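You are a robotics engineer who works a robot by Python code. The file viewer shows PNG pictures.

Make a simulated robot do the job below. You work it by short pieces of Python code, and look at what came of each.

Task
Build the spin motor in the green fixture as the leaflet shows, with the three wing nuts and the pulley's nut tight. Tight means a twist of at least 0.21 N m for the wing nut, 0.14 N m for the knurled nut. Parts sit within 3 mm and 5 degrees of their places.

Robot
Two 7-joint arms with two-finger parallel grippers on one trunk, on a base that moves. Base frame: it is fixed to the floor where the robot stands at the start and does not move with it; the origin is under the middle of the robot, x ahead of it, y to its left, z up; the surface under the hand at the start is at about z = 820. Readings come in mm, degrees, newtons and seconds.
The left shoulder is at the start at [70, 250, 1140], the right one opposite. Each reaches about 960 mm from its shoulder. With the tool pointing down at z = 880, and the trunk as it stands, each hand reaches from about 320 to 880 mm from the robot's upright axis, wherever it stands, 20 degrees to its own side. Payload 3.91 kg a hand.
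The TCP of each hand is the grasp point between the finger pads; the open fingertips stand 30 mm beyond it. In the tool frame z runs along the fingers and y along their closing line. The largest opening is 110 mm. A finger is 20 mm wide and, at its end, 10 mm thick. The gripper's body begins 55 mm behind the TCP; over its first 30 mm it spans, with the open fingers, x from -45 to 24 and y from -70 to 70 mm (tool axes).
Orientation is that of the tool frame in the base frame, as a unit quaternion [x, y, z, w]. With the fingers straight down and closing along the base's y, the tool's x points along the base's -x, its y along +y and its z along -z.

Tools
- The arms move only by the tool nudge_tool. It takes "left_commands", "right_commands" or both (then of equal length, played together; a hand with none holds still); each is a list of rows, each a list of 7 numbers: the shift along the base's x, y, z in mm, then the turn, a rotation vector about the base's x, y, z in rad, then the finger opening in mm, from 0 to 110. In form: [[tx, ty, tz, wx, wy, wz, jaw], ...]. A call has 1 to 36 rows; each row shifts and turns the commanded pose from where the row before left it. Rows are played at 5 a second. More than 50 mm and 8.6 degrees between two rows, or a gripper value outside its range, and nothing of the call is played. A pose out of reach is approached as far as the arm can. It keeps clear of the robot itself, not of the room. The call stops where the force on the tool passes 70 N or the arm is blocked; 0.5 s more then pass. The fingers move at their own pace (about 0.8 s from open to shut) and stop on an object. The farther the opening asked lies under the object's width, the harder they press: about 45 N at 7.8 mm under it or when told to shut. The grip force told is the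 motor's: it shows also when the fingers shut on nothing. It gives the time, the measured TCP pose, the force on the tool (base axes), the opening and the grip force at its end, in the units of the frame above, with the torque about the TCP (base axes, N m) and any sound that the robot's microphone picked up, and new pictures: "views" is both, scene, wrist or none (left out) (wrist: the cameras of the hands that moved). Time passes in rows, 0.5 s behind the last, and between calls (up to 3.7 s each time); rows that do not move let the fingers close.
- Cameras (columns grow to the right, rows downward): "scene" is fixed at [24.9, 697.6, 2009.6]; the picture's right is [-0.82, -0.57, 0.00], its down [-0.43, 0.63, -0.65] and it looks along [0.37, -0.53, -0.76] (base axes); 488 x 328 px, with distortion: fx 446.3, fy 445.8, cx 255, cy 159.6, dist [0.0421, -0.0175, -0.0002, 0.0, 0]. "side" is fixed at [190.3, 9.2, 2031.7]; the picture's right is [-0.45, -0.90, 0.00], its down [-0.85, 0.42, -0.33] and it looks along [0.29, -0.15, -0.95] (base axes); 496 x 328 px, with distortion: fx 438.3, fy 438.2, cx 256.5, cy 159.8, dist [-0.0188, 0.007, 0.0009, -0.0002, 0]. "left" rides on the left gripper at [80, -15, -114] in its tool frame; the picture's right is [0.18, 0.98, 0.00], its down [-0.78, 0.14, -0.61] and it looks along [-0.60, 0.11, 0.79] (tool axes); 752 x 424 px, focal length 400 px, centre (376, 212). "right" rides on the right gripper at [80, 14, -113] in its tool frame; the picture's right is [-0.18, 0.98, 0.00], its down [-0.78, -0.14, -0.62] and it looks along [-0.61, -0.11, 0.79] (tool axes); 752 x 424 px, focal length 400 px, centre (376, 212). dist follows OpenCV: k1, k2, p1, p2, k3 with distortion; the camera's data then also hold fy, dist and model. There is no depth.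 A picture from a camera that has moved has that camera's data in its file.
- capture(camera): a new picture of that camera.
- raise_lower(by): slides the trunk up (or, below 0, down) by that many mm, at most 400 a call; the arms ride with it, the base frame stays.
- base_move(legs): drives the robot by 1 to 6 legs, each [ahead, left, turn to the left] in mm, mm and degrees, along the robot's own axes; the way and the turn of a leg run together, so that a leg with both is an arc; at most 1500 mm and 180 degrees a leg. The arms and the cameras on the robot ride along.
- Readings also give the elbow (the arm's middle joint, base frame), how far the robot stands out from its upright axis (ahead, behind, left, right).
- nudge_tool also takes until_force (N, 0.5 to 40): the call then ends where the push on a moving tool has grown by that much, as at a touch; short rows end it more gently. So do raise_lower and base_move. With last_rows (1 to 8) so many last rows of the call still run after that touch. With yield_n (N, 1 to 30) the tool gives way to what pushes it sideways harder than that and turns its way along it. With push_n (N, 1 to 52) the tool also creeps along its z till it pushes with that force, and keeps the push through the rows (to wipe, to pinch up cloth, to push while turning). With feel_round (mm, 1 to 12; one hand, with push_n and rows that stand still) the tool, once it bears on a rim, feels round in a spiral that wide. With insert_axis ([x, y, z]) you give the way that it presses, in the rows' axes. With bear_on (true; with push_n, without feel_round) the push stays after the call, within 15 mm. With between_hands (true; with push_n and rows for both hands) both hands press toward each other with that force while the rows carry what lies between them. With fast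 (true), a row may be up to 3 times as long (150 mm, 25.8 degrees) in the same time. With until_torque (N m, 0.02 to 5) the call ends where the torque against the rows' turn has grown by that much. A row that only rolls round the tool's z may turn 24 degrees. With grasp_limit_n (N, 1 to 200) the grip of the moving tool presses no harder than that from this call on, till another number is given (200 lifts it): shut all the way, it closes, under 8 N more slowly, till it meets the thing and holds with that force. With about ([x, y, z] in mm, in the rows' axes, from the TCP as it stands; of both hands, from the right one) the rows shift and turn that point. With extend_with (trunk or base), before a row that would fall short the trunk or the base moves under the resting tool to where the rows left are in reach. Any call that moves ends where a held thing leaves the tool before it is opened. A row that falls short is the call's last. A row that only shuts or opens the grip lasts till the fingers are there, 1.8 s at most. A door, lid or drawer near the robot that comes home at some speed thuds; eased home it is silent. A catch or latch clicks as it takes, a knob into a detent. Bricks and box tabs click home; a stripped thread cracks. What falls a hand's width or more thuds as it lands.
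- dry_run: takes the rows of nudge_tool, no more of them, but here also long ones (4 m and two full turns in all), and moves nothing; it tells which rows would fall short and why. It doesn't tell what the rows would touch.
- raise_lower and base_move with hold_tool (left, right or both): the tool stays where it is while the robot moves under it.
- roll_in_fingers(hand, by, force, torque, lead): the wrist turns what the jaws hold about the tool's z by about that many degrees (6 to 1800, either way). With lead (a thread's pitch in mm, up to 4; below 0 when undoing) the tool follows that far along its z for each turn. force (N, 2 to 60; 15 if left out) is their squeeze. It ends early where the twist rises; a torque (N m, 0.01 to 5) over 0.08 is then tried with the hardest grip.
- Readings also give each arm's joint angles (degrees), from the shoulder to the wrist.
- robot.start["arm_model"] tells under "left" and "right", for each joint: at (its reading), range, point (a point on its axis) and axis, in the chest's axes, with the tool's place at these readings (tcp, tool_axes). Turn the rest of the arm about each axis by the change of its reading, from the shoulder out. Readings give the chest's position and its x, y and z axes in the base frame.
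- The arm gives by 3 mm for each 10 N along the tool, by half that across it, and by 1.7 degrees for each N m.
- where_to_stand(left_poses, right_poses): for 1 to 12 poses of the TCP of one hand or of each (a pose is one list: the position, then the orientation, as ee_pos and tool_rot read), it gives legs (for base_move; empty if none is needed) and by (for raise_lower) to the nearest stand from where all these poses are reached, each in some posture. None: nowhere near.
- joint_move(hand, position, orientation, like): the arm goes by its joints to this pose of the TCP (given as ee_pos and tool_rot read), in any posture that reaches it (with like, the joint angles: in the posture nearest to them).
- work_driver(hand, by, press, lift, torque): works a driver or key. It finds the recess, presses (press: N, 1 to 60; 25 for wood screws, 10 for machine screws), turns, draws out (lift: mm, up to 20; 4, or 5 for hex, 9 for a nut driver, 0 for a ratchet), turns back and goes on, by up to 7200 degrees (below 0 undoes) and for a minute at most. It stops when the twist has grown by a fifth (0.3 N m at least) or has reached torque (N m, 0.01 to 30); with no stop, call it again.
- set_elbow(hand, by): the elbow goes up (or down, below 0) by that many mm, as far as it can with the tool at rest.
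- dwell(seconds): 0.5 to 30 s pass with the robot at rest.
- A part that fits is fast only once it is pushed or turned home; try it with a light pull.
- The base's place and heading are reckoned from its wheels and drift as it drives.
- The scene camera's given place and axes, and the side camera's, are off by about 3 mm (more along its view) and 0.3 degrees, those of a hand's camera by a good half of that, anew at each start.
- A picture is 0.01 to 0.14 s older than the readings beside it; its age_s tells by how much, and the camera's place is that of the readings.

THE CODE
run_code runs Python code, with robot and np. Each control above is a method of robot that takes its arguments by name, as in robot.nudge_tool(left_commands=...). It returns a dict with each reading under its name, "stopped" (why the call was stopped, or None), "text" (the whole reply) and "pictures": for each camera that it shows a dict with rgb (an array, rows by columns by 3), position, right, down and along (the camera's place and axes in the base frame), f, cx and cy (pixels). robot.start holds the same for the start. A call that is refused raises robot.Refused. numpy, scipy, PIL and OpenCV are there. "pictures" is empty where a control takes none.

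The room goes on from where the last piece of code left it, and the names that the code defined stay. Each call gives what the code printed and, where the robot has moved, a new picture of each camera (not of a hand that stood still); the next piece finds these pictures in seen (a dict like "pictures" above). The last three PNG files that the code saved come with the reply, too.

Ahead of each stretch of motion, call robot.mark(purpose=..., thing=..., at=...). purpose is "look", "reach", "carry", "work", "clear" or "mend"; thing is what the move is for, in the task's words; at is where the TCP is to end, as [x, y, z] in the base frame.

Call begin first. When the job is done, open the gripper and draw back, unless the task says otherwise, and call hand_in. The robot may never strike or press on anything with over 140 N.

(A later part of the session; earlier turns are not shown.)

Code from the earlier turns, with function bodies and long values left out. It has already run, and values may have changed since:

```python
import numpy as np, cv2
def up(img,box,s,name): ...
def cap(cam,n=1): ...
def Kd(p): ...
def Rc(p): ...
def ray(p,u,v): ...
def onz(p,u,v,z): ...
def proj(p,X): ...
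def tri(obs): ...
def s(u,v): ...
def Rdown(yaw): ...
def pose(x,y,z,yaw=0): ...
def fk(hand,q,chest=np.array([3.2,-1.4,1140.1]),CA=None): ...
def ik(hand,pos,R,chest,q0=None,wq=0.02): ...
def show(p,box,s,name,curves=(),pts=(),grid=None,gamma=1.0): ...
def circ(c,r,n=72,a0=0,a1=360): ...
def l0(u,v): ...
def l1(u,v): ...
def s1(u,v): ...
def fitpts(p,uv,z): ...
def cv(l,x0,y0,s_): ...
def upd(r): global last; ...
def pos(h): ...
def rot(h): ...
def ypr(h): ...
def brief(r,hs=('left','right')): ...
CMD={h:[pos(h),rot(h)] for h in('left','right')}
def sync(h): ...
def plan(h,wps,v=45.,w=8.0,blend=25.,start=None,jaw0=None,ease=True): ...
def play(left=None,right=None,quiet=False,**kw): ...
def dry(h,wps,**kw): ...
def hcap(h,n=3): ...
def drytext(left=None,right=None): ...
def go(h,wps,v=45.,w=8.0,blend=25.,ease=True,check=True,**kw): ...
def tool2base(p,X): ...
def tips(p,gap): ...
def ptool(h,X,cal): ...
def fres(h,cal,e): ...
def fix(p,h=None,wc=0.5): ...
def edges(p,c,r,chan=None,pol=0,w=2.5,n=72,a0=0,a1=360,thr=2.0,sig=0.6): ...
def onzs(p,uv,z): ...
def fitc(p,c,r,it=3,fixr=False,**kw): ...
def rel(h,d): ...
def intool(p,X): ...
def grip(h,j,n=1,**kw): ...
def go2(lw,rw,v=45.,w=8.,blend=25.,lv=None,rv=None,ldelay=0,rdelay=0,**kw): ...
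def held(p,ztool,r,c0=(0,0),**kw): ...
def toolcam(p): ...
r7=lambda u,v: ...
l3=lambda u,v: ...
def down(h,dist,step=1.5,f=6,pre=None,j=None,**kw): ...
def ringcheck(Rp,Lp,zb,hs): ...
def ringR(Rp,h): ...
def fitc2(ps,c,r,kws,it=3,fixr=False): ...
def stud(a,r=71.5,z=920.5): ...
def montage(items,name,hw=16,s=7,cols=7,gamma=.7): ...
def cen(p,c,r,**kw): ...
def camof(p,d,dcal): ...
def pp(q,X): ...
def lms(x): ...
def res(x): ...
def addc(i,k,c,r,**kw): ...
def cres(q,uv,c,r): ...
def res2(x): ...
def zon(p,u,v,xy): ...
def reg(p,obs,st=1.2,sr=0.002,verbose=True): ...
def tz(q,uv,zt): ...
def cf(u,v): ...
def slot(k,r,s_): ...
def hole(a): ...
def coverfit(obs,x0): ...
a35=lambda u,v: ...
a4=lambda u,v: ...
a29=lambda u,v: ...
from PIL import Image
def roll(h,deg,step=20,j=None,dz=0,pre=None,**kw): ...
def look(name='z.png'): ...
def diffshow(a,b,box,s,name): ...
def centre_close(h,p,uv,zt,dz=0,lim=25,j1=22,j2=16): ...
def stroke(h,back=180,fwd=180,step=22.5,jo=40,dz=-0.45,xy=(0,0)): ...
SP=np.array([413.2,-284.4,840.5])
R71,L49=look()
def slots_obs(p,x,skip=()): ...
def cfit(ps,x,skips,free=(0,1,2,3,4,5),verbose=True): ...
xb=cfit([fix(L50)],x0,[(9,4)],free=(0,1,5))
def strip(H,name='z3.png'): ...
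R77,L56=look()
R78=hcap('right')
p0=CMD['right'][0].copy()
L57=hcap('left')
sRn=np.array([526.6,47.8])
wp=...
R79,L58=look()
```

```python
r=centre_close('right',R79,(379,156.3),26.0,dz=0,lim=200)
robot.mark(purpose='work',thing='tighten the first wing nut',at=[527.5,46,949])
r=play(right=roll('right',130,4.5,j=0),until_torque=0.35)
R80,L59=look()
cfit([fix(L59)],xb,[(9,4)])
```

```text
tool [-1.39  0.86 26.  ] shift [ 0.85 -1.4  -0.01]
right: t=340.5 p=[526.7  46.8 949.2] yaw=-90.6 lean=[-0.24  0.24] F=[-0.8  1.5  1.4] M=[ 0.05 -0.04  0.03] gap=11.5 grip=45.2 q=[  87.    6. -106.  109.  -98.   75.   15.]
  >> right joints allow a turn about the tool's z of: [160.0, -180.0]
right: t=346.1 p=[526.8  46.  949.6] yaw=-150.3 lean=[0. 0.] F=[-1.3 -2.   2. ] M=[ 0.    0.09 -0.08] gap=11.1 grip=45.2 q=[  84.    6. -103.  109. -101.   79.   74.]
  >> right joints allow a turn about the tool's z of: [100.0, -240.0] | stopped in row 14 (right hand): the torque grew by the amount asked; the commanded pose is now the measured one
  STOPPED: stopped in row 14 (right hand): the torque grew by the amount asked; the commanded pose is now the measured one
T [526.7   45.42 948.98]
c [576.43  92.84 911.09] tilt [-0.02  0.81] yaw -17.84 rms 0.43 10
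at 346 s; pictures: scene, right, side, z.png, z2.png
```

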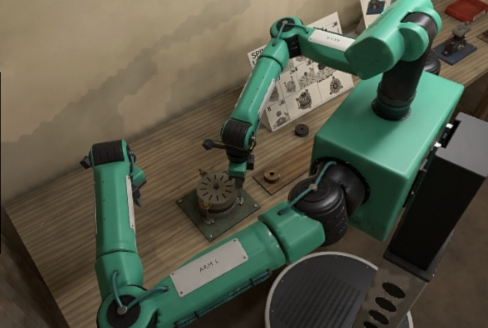

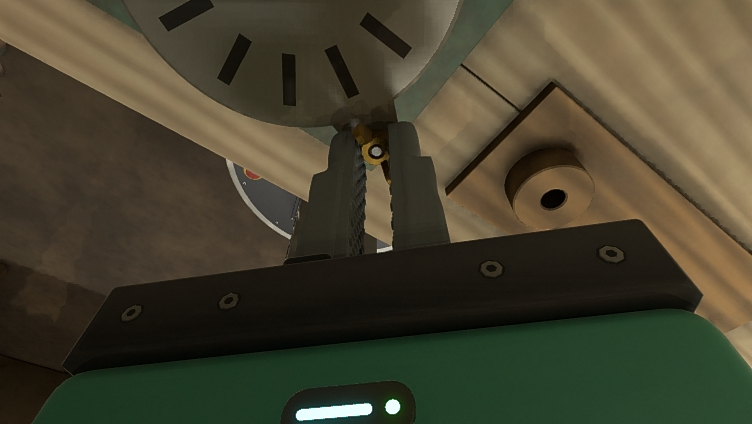

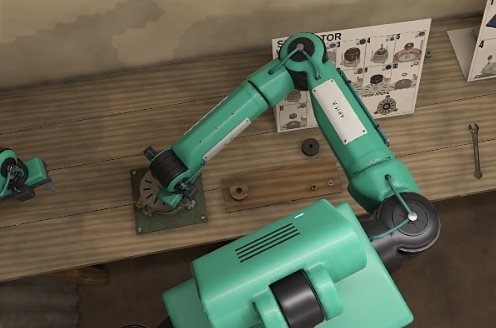

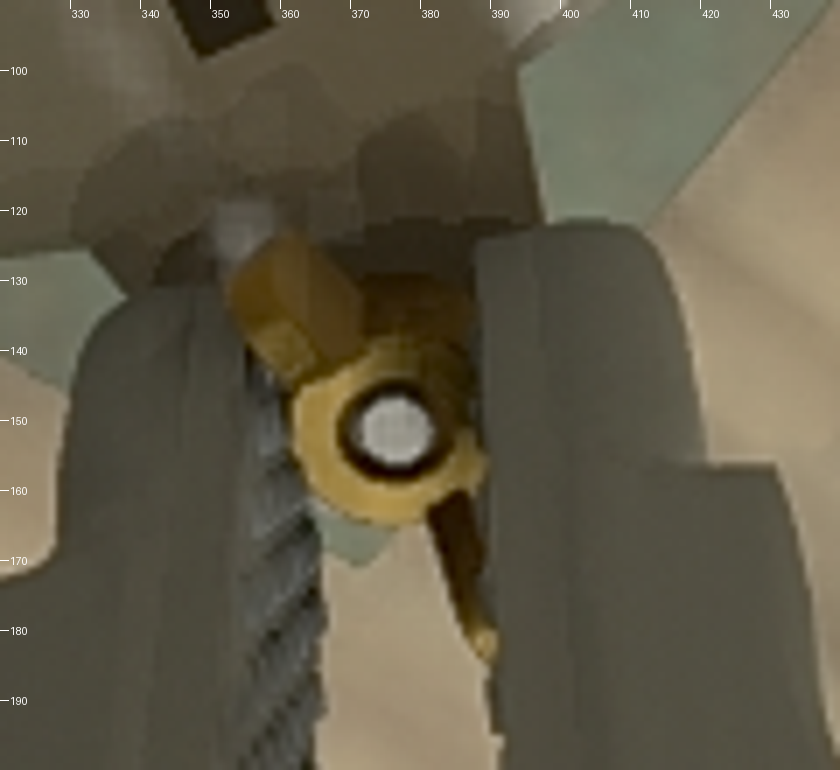

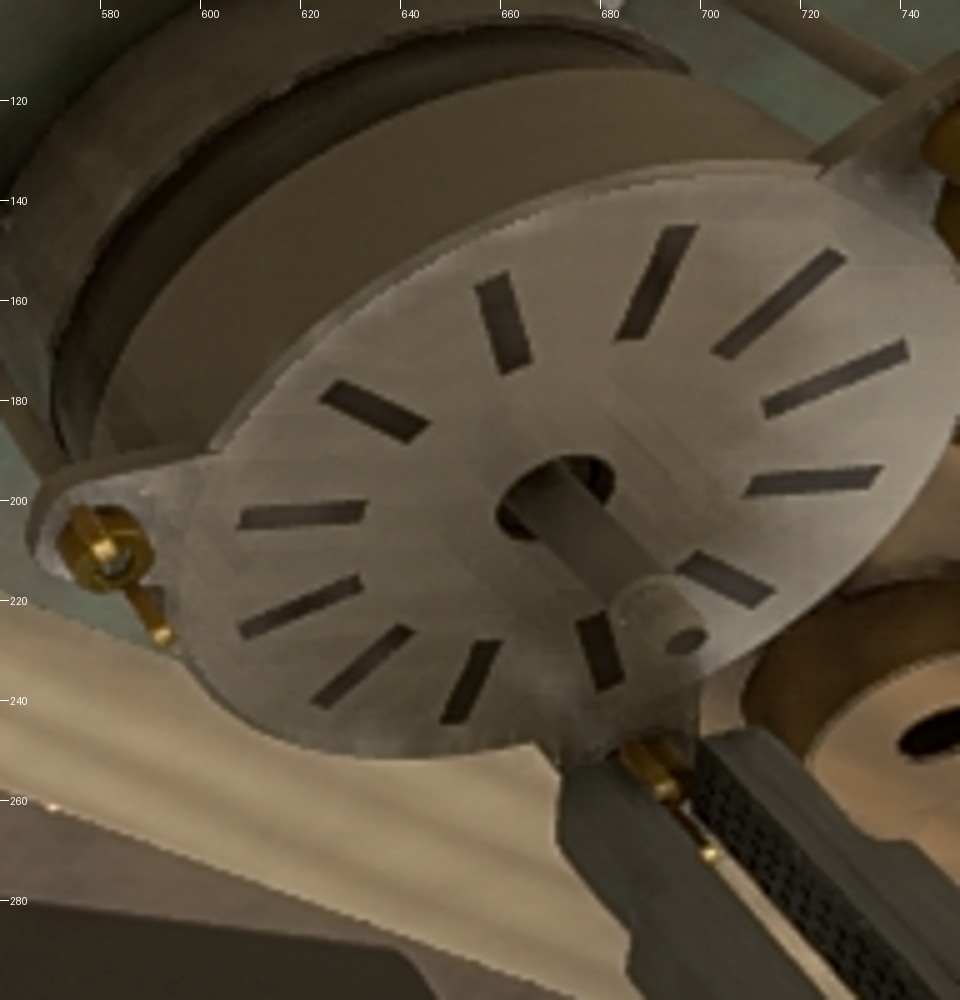

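```python
r=play(right=roll('right',9,3,j=0)+[[0]*7])
diffshow(L58,hcap('left'),(560,100,752,300),4,'z3.png')
```

```text
right: t=347.4 p=[526.9  46.1 949.6] yaw=-158.7 lean=[ 0.04 -0.23] F=[-1.1 -2.   0.1] M=[0.06 0.01 0.33] gap=11.1 grip=44.8 q=[  83.    6. -103.  108. -101.   80.   82.]
  >> right joints allow a turn about the tool's z of: [90.0, -250.0]
at 347 s; pictures: scene, right, side, z3.png
```

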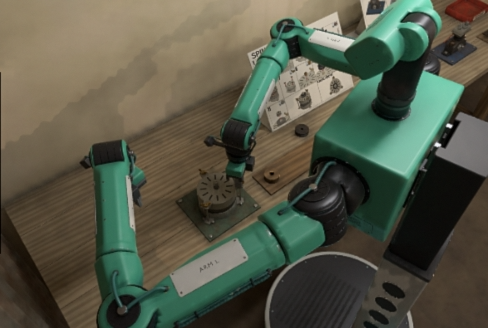

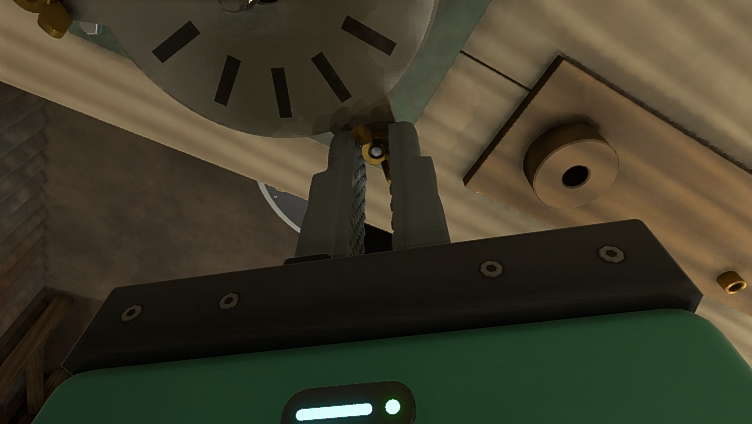

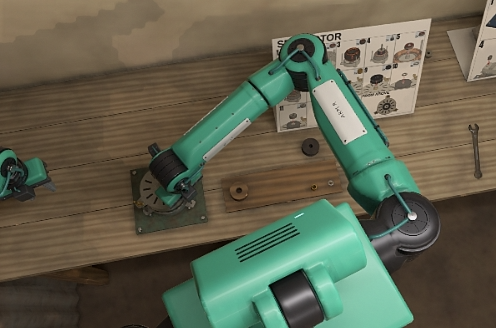

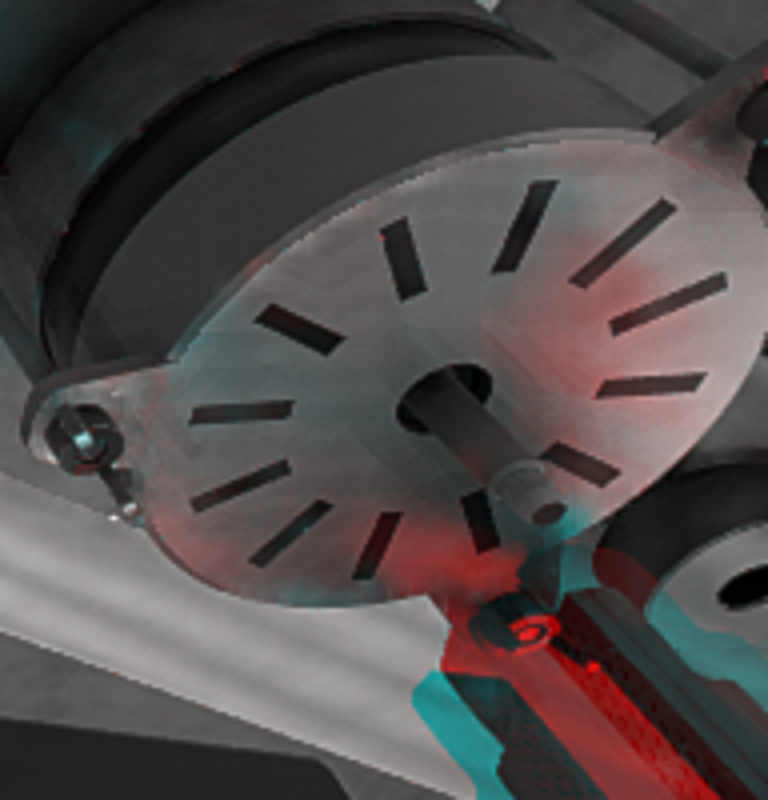

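```python
ims=[]
for nm,p,sk in (('R77',R77,(4,5,6,7,8,9)),('R78',R78,(4,5,6,7,8,9)),('R71',R71,(0,7,8,9,10)),('L56',L56,(9,4,5,6,7,8))):
    f=fix(p); x=cfit([f],[579,96.3,915,0,0,np.radians(-17)],[sk],free=(0,1,5))
    u,v=pp(f,x[:3]); 
    ims.append(show(f,(u-32,v-28,u+52,v+72),6 if nm[0]=='R' else 6,None,gamma=0.7,curves=[circ(x[:3],8.5),circ(x[:3],5),circ(x[:3]+[0,0,21],5),circ(x[:3]+[0,0,31.5],3.2)]))
W=sum(i.width for i in ims[:2]); M=Image.new('RGB',(W,ims[0].height*2))
for k,i in enumerate(ims): M.paste(i,((k%2)*ims[0].width,(k//2)*ims[0].height))
M.save('z.png')
```

```text
c [579.95  93.89 915.  ] tilt [0. 0.] yaw -17.03 rms 0.12 6
c [579.25  94.   915.  ] tilt [0. 0.] yaw -17.21 rms 0.16 6
c [576.87  94.26 915.  ] tilt [0. 0.] yaw -16.25 rms 0.35 6
c [579.11  96.37 915.  ] tilt [0. 0.] yaw -17.07 rms 0.09 6
at 347 s; pictures: z.png
```

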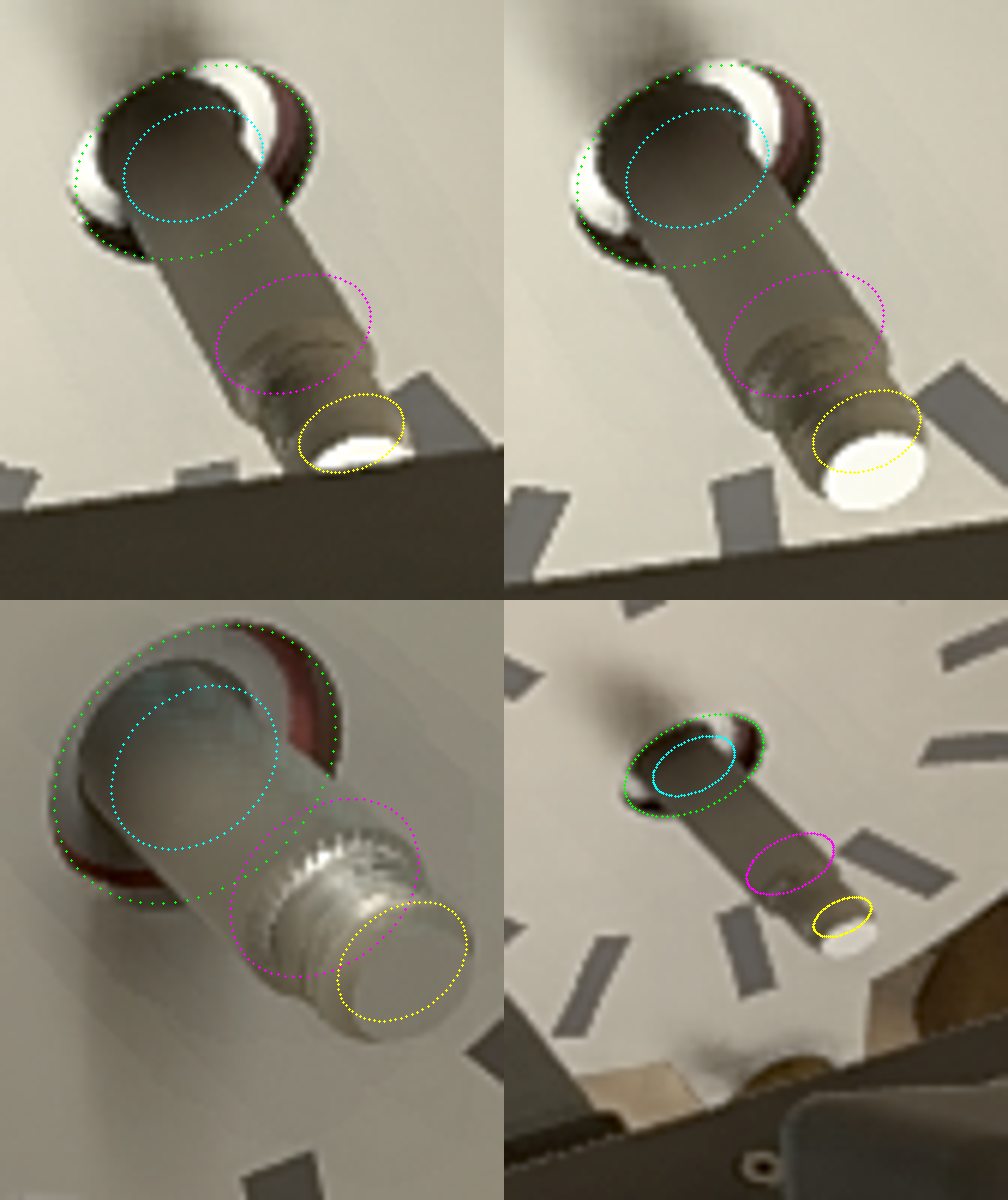

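```python
C0=np.array([579.1,96.4,915.])
def regc(p,sk,x=None,C=None):
    f=fix(p); x=cfit([f],[579,96.3,915,0,0,np.radians(-17)] if x is None else x,[sk],free=(0,1,5))
    g=dict(f); g['position']=f['position']+((C0 if C is None else C)-x[:3]); 
    if 'T' in g: g['T']=f['T']+((C0 if C is None else C)-x[:3])
    return g
g78=regc(R78,(4,5,6,7,8,9)); g56=regc(L56,(9,4,5,6,7,8)); g79=regc(R79,(0,1,2,3,4,5,8))
for g in (g78,g56):
    print('hole',fitc(g,C0,8.8,w=1.2,a0=-60,a1=140))
t78=fitc(g78,[579,96.4,949],3.2,w=2.0,pol=None) if False else None
show(g79,(470,0,570,60),9,'z.png',grid=10,gamma=0.6,curves=[circ(C0,8.8)])
show(g78,(500,130,600,240),8,'z2.png',grid=10,gamma=0.7,curves=[circ(C0,8.8)])
show(g56,(650,180,720,245),12,'z3.png',grid=10,gamma=0.7,curves=[circ(C0,8.8)])
```

```text
c [579.25  94.   915.  ] tilt [0. 0.] yaw -17.21 rms 0.16 6
c [579.11  96.37 915.  ] tilt [0. 0.] yaw -17.07 rms 0.09 6
c [579.25  94.4  915.  ] tilt [0. 0.] yaw -16.97 rms 0.94 4
hole (array([578.99,  96.39, 915.  ]), 8.84, 0.15, 64)
hole (array([578.77,  96.49, 915.  ]), 8.82, 0.3, 69)
at 347 s; pictures: z.png, z2.png, z3.png
```

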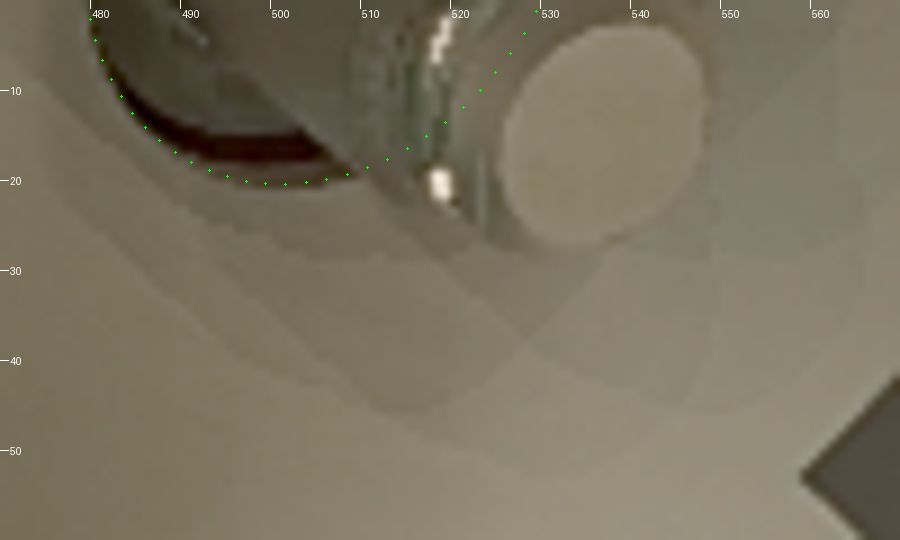

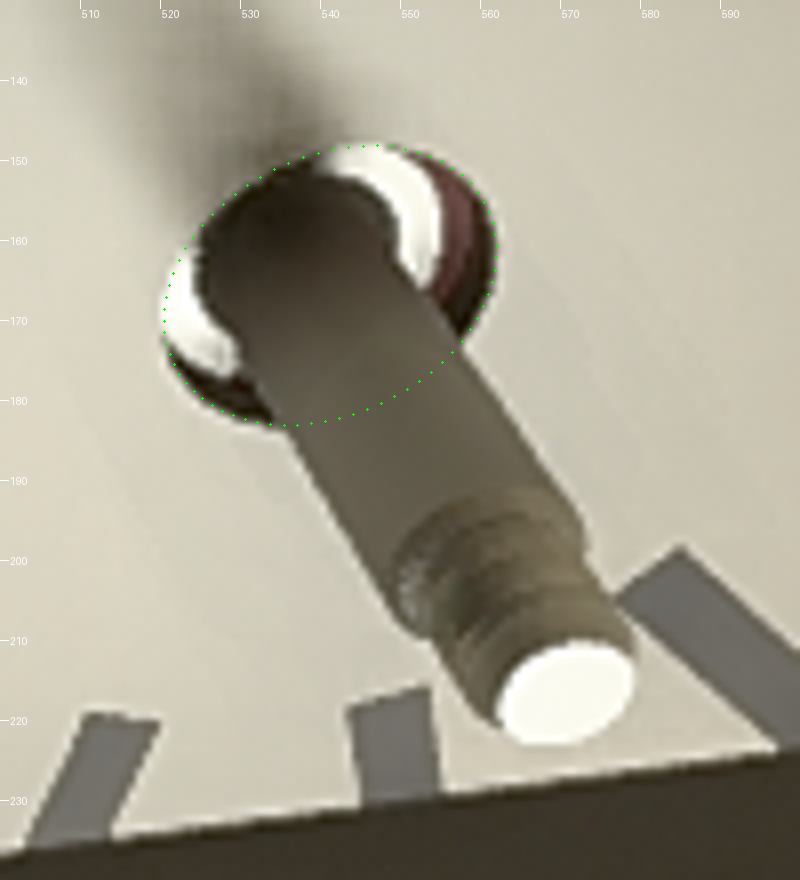

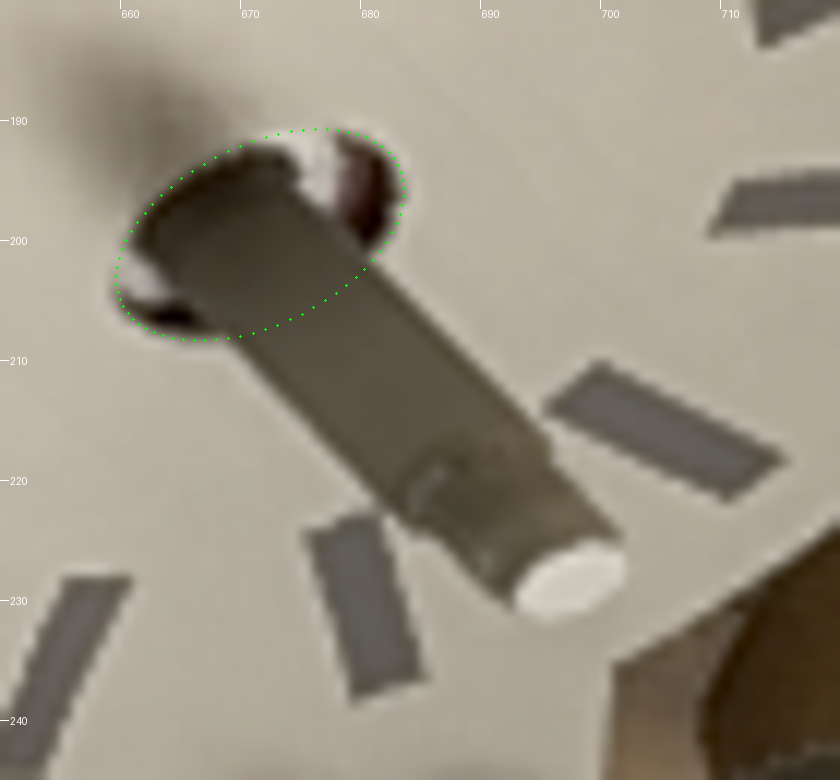

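```python
print(tri([(g78,570.7,216.5),(g56,697.4,228.3),(g79,537.0,14.8)]))
print(tri([(g78,570.7,216.5),(g56,697.4,228.3)]))
for z in (947,948,949): print(z,onz(g78,570.7,216.5,z),onz(g56,697.4,228.3,z),onz(g79,537,14.8,z))
# shaft silhouette at the cover's level
for g,uv in ((g78,[(535.7,183),(557.3,173.2)]),(g56,[(669.6,208.2),(680.8,201.8)])):
    P=[onz(g,u,v,915) for u,v in uv]; d=(C0-g['position'])[:2]; d/=np.linalg.norm(d); n=np.array([-d[1],d[0]])
    print(n,[((p-C0)[:2]@n).round(2) for p in P])
```

```text
(array([578.23,  96.64, 949.42]), [0.07, 0.27, 0.2])
(array([577.71,  95.93, 948.61]), [0.14, 0.14])
947 [577.02  94.41 947.  ] [576.47  94.14 947.  ] [579.15  95.84 947.  ]
948 [577.51  95.29 948.  ] [577.17  95.31 948.  ] [578.83  96.11 948.  ]
949 [578.01  96.18 949.  ] [577.87  96.48 949.  ] [578.52  96.38 949.  ]
[ 0.88 -0.48] [np.float64(-5.69), np.float64(3.98)]
[ 0.86 -0.51] [np.float64(-5.3), np.float64(3.6)]
at 347 s; pictures: none, as the robot has not moved
```

```python
p0=CMD['right'][0].copy()
wp=[(p0+[0,0,10],None,30),(p0+[-4,-8,32],None,30),([485,-110,955],Rdown(-140),30),([440,-235,905],Rdown(-122),30),([SP[0],SP[1]+1,884],Rdown(-120),30),([SP[0],SP[1]+1,869],None,30)]
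print(drytext(right=plan('right',wp,40)))
robot.mark(purpose='clear',thing='first wing nut',at=[p0[0],p0[1],980])
grip('right',30,quiet=True)
robot.mark(purpose='reach',thing='spacer',at=[SP[0],SP[1],866.7])
r=go('right',wp,v=38,blend=12)
R81=hcap('right'); f=fix(R81); print(f['T'])
show(f,(320,100,440,200),8,'z.png',grid=10,gamma=0.7,curves=[circ(SP,8),circ(SP,5.25),circ(SP-[0,0,10.8],8)])
```

```text
every row is in reach
right: t=351.1 p=[ 413.1 -283.5  869.3] yaw=-119.9 lean=[ 0.06 -0.1 ] F=[ 0.2 -0.7  0.4] M=[-0.01 -0.04 -0.03] gap=30.1 grip=0.0 q=[  79.   60. -126.  141. -132.   68.   31.]
  >> right joints allow a turn about the tool's z of: [150.0, -210.0]
[ 412.58 -284.24  869.82]
at 351 s; pictures: scene, right, side, z.png
```

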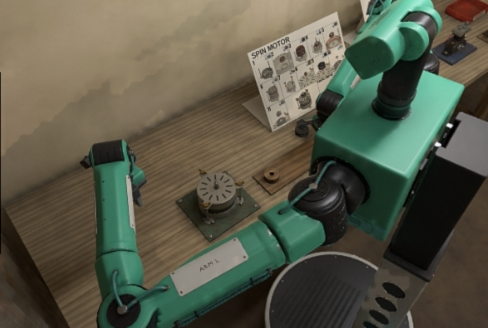

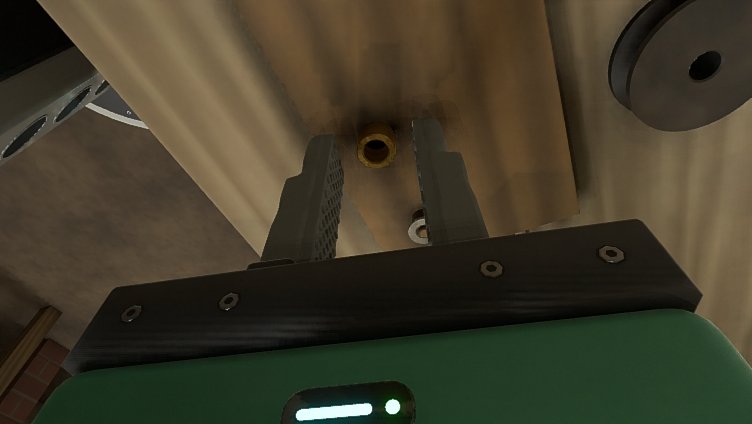

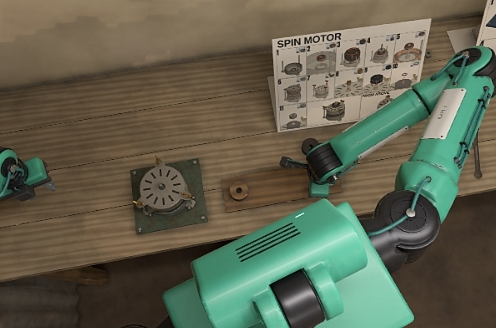

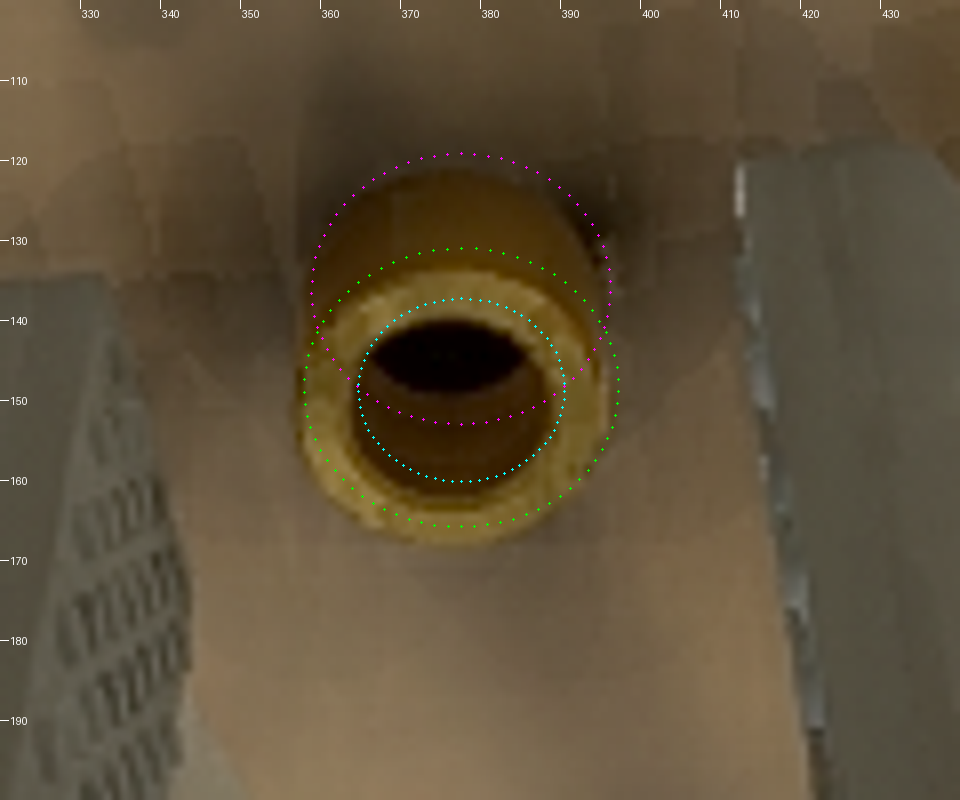

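```python
r=centre_close('right',R81,(376.3,151.0),29.0,dz=-2.8,lim=20,j1=25,j2=20)
R82=hcap('right'); f=fix(R82); print(f['T'])
SH=np.array([578.3,95.6,949.3])
p0=CMD['right'][0].copy()
wp=[([p0[0]+2,p0[1]+3,885],None,None),([470,-170,945],None,None),([545,10,1015],None,None),([SH[0],SH[1],1022],None,None),([SH[0],SH[1],1008],None,None)]
robot.mark(purpose='carry',thing='spacer onto the shaft',at=[SH[0],SH[1],947])
r=go('right',wp,v=40,blend=14)
R83=hcap('right'); L60=hcap('left')
f=fix(R83); print(f['T'])
show(f,(335,80,420,180),9,'z.png',grid=10,gamma=0.7,curves=[circ(SH,3.2),circ(f['T']+f['RT'].apply([0,0,26.2]),5.25)])
show(fix(L60),(650,180,752,320),7,'z2.png',grid=10,gamma=0.7,curves=[circ(SH,3.2),circ(f['T']+f['RT'].apply([0,0,37.2]),8)])
```

```text
tool [-0.47 -0.08 29.  ] shift [-0.3  -0.37 -0.  ]
right: t=352.9 p=[ 413.9 -283.7  867.6] yaw=-119.8 lean=[-0.06  0.1 ] F=[0.2 0.5 1.1] M=[ 0.01  0.   -0.02] gap=14.9 grip=17.0 q=[  78.   60. -126.  141. -132.   68.   31.]
  >> right joints allow a turn about the tool's z of: [150.0, -210.0]
[ 413.1  -284.28  866.84]
right: t=356.9 p=[ 579.1   95.7 1007.7] yaw=-120.0 lean=[0.04 0.16] F=[-0.2  0.4 -0.2] M=[ 0.03 -0.02 -0.02] gap=14.9 grip=17.6 q=[ 89.   1. -98.  97. -92.  82.  36.]
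  >> right joints allow a turn about the tool's z of: [140.0, -200.0]
[ 578.39   95.04 1008.21]
at 357 s; pictures: scene, right, side, z.png, z2.png
```

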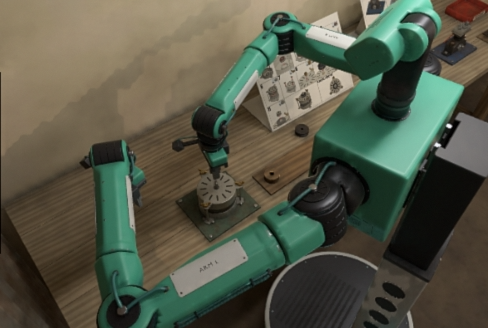

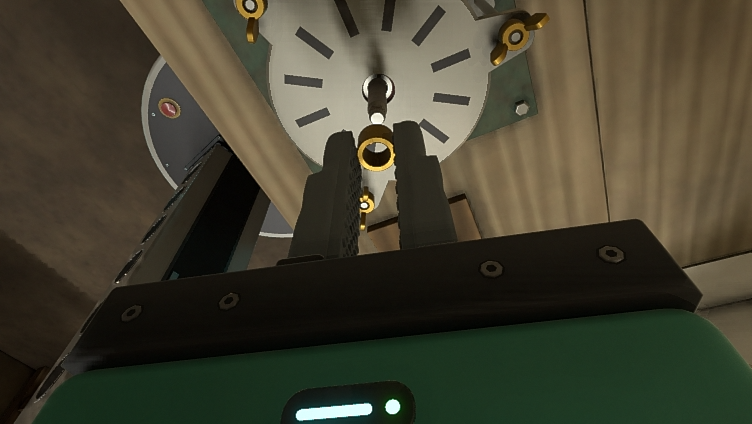

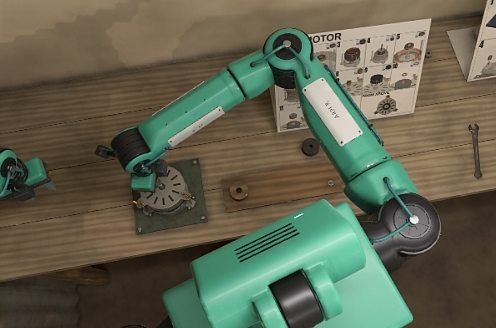

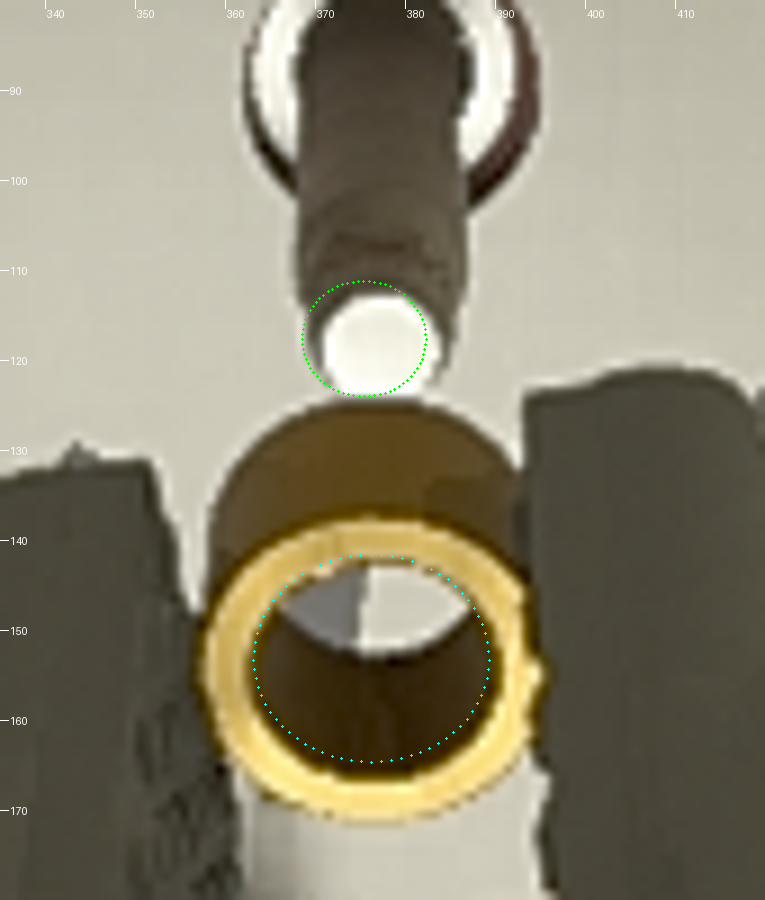

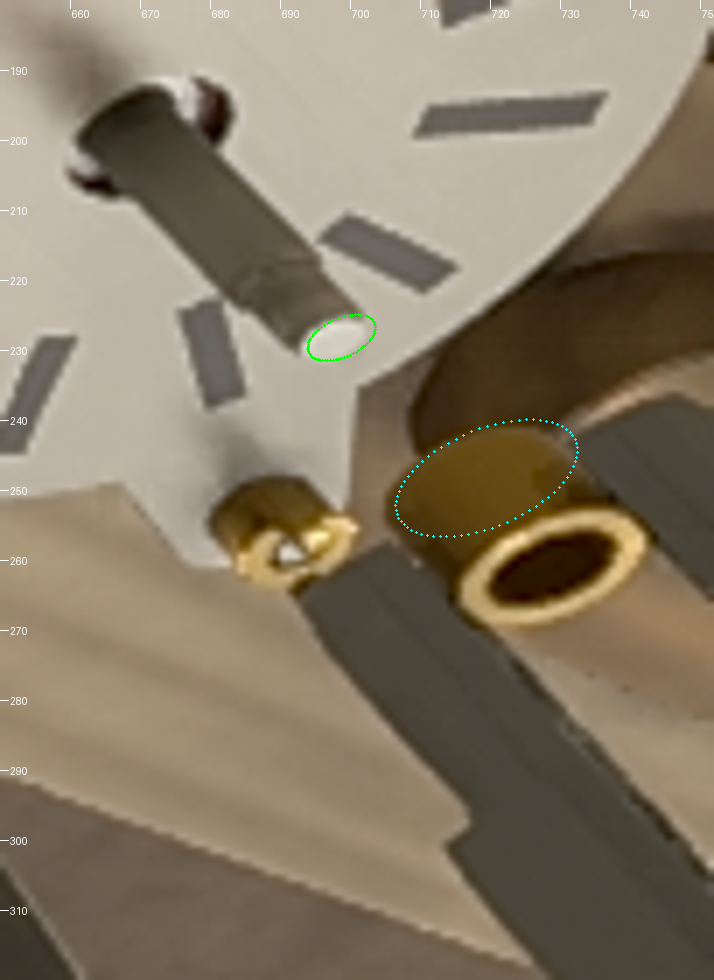

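```python
f=fix(R83); q=toolcam(R83)
sp=tz(q,[(376.6,154.3)],26.2)[0]; sh=intool(f,onz(f,377.4,118.7,949.3))
hc,hr,e,n=fitc(f,[579,95,915],8.84,w=1.5,a0=-40,a1=170); ho=intool(f,hc)
print(sp,sh,ho,hr,e,onz(f,377.4,118.7,949.3),hc)
d=f['RT'].apply([sh[0]-sp[0],sh[1]-sp[1],0]); print(d)
rows=[[d[0]/2,d[1]/2,-6,0,0,0,0],[d[0]/2,d[1]/2,-8,0,0,0,0]]+[[0,0,-4,0,0,0,0]]*9+[[0,0,-2,0,0,0,0]]*7
r=play(right=rows,until_force=4)
R84,L61=look()
```

```text
[-0.43  0.05 26.2 ] [-0.27  0.47 58.91] [ 1.14  1.   93.21] 7.66 0.2 [578.68  94.65 949.3 ] [579.86  95.65 915.  ]
[ 0.44 -0.07  0.  ]
right: t=360.9 p=[579.4  95.8 950.2] yaw=-119.8 lean=[0.1  0.06] F=[ 0.1 -1.  -0.2] M=[-0.03  0.01 -0.02] gap=14.8 grip=17.6 q=[  84.    0. -102.   95.  -97.   78.   36.]
  >> right joints allow a turn about the tool's z of: [140.0, -200.0] | stopped in row 17 (right hand): the force on the tool changed by as much as was asked; the commanded pose now lies on the row's line, as far along as the tool got
  STOPPED: stopped in row 17 (right hand): the force on the tool changed by as much as was asked; the commanded pose now lies on the row's line, as far along as the tool got
T [578.93  94.76 950.63]
at 361 s; pictures: scene, right, side, z.png, z2.png
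```

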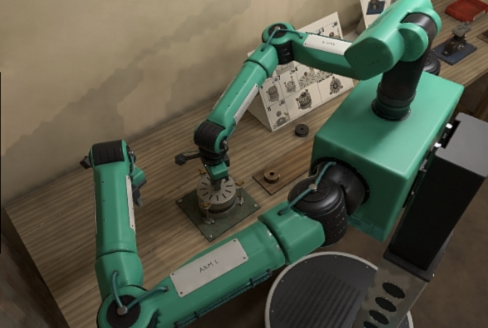

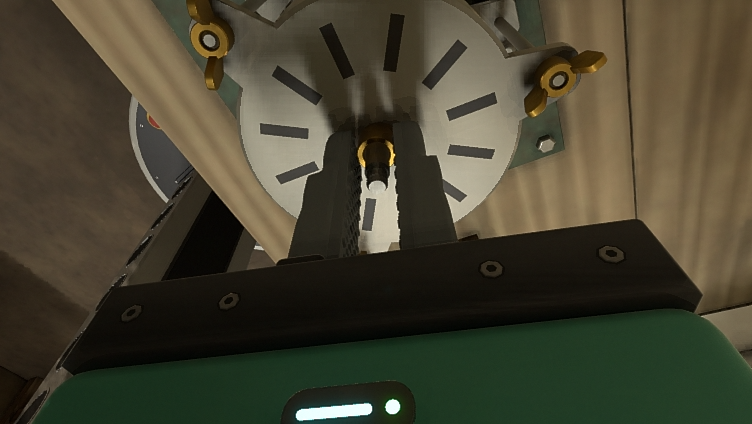

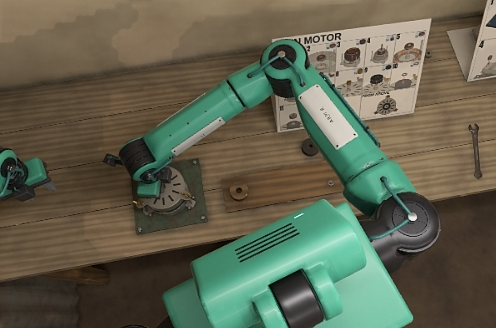

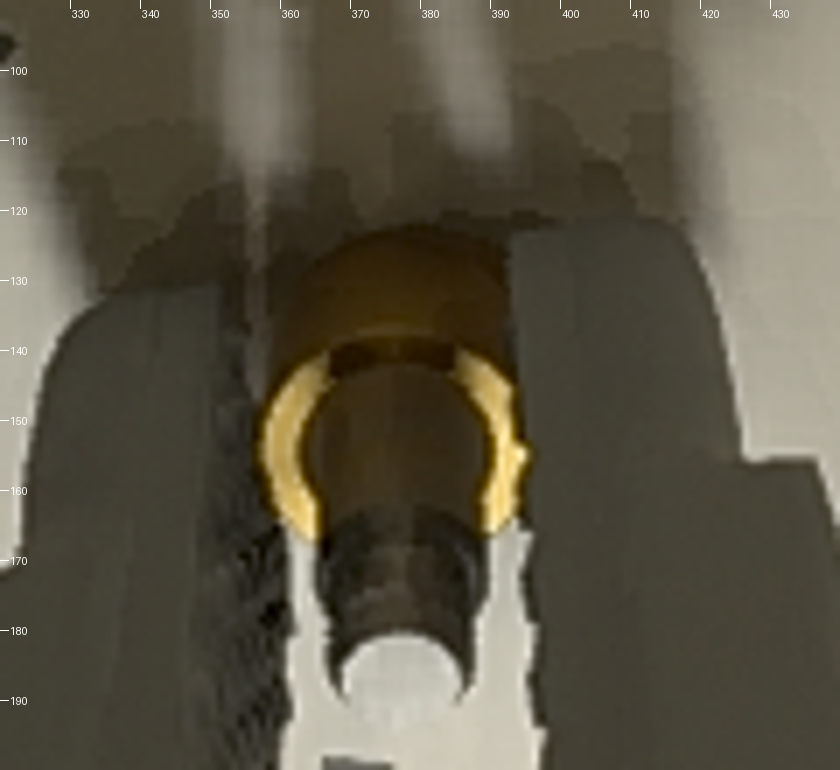

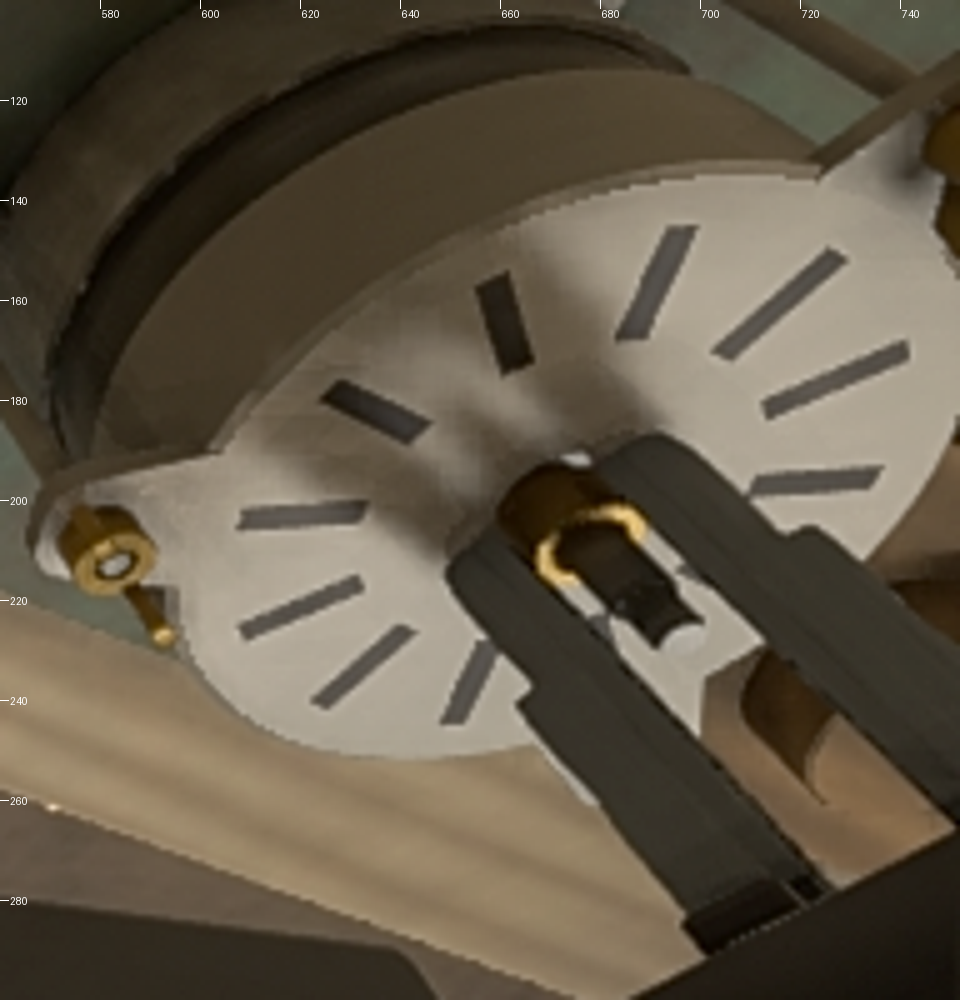

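```python
g61=regc(L61,(9,4,7,8,10,11)); g84=regc(R84,(8,9,7,10))
for g,nm in ((g61,'L'),(g84,'R')):
    for z in (922,924,926):
        print(nm,z,fitc(g,[578.4,96.5,z],7.8,w=1.2,a0=(100 if nm=='L' else 110),a1=(380 if nm=='L' else 190),fixr=True)[0:3])
print(tri([(g61,678.2,209.3),(g84,376.5,154.3)]), tri([(g61,697.0,227.3),(g84,377.5,187.3)]))
show(g61,(650,180,720,245),14,'z.png',grid=10,gamma=0.6,curves=[circ(C0,8.84),circ([578.4,96.6,925],8),circ([578.4,96.6,914.2],8)])
show(g84,(345,110,410,200),11,'z2.png',grid=10,gamma=0.5,curves=[circ(C0,8.84),circ([578.4,96.6,925],8),circ([578.4,96.6,914.2],8)])
```

```text
c [579.12  96.5  915.  ] tilt [0. 0.] yaw -17.11 rms 0.64 6
c [580.04  93.84 915.  ] tilt [0. 0.] yaw -16.9 rms 1.42 8
L 922 (array([578.15,  95.93, 922.  ]), 7.8, 0.43)
L 924 (array([578.13,  96.84, 924.  ]), 7.8, 0.47)
L 926 (array([577.76,  96.31, 926.  ]), 7.8, 0.35)
R 922 (array([578.91,  96.61, 922.  ]), 7.8, 0.25)
R 924 (array([577.74,  96.51, 924.  ]), 7.8, 0.15)
R 926 (array([578.38,  97.14, 926.  ]), 7.8, 0.16)
(array([579.03,  98.47, 927.84]), [0.03, 0.03]) (array([578.94,  97.55, 949.51]), [0.15, 0.15])
at 361 s; pictures: z.png, z2.png
```

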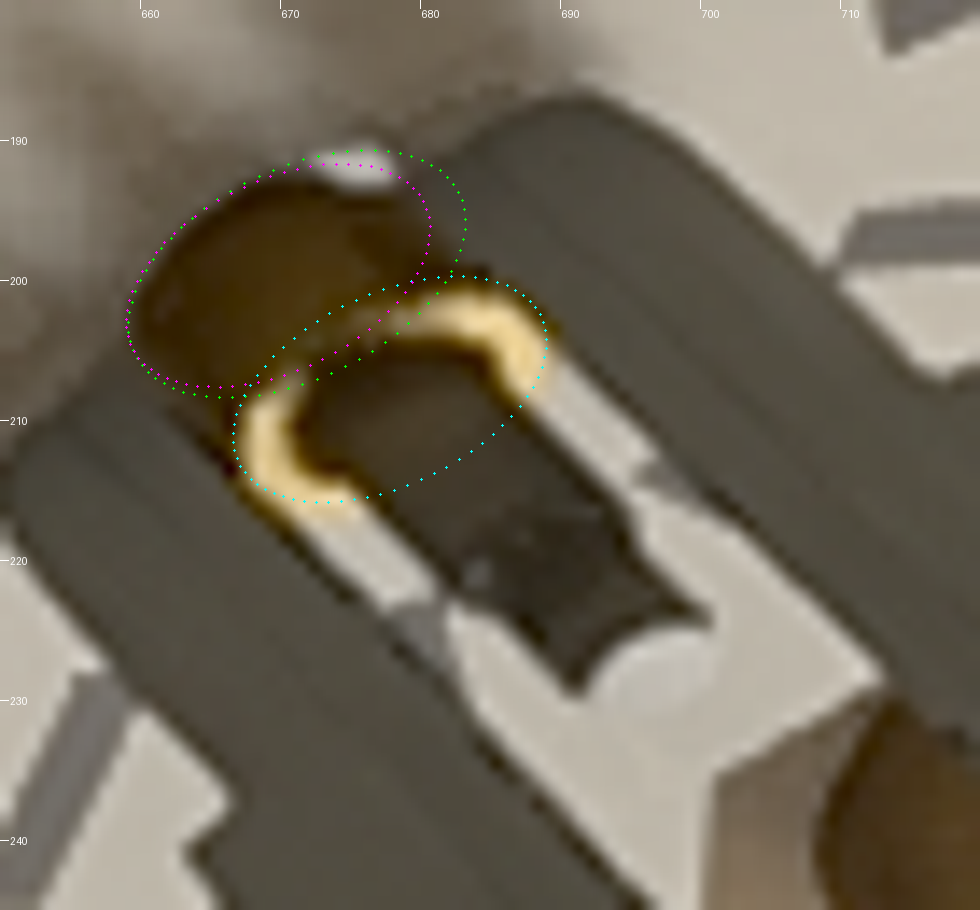

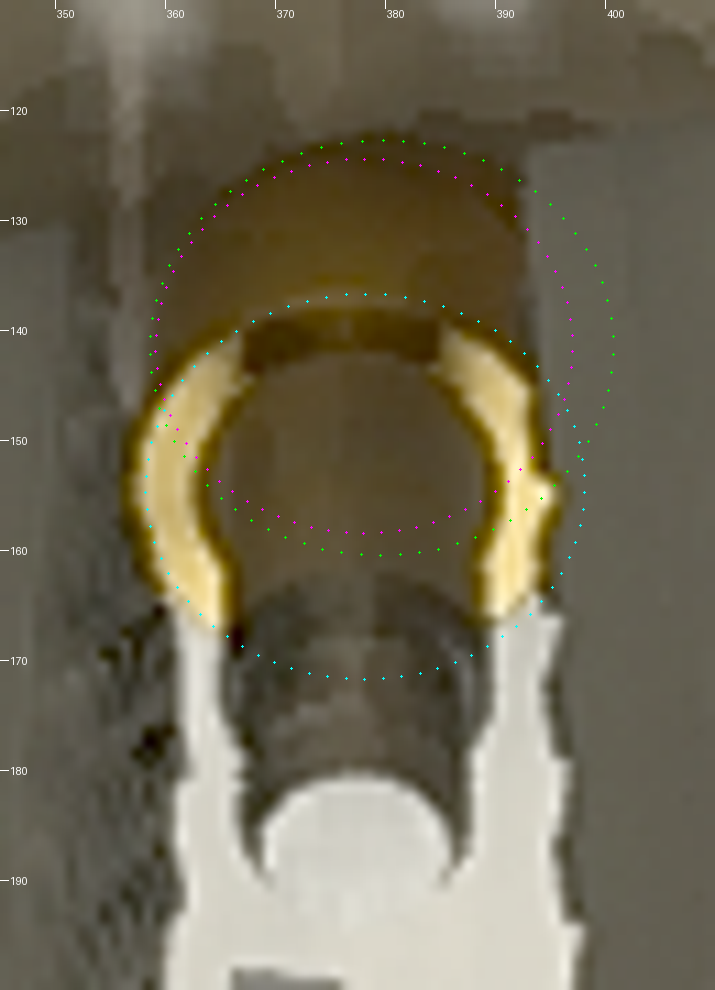

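```python
rows=[[0.6,-0.35,0.2,0,0,0,0],[0.6,-0.35,0,0,0,0,0]]+[[0,0,-1.0,0,0,0,0]]*8
r=play(right=rows,until_force=5)
R85,L62=look()
```

```text
right: t=363.4 p=[581.   96.5 948.5] yaw=-120.0 lean=[0. 0.] F=[ 0.1  0.2 -0.6] M=[ 0.   -0.02 -0.03] gap=14.8 grip=17.0 q=[  84.    0. -102.   94.  -97.   78.   35.]
  >> right joints allow a turn about the tool's z of: [140.0, -200.0] | stopped in row 10 (right hand): the force on the tool changed by as much as was asked; the commanded pose now lies on the row's line, as far along as the tool got
  STOPPED: stopped in row 10 (right hand): the force on the tool changed by as much as was asked; the commanded pose now lies on the row's line, as far along as the tool got
T [580.03  96.25 948.03]
at 363 s; pictures: scene, right, side, z.png, z2.png
```

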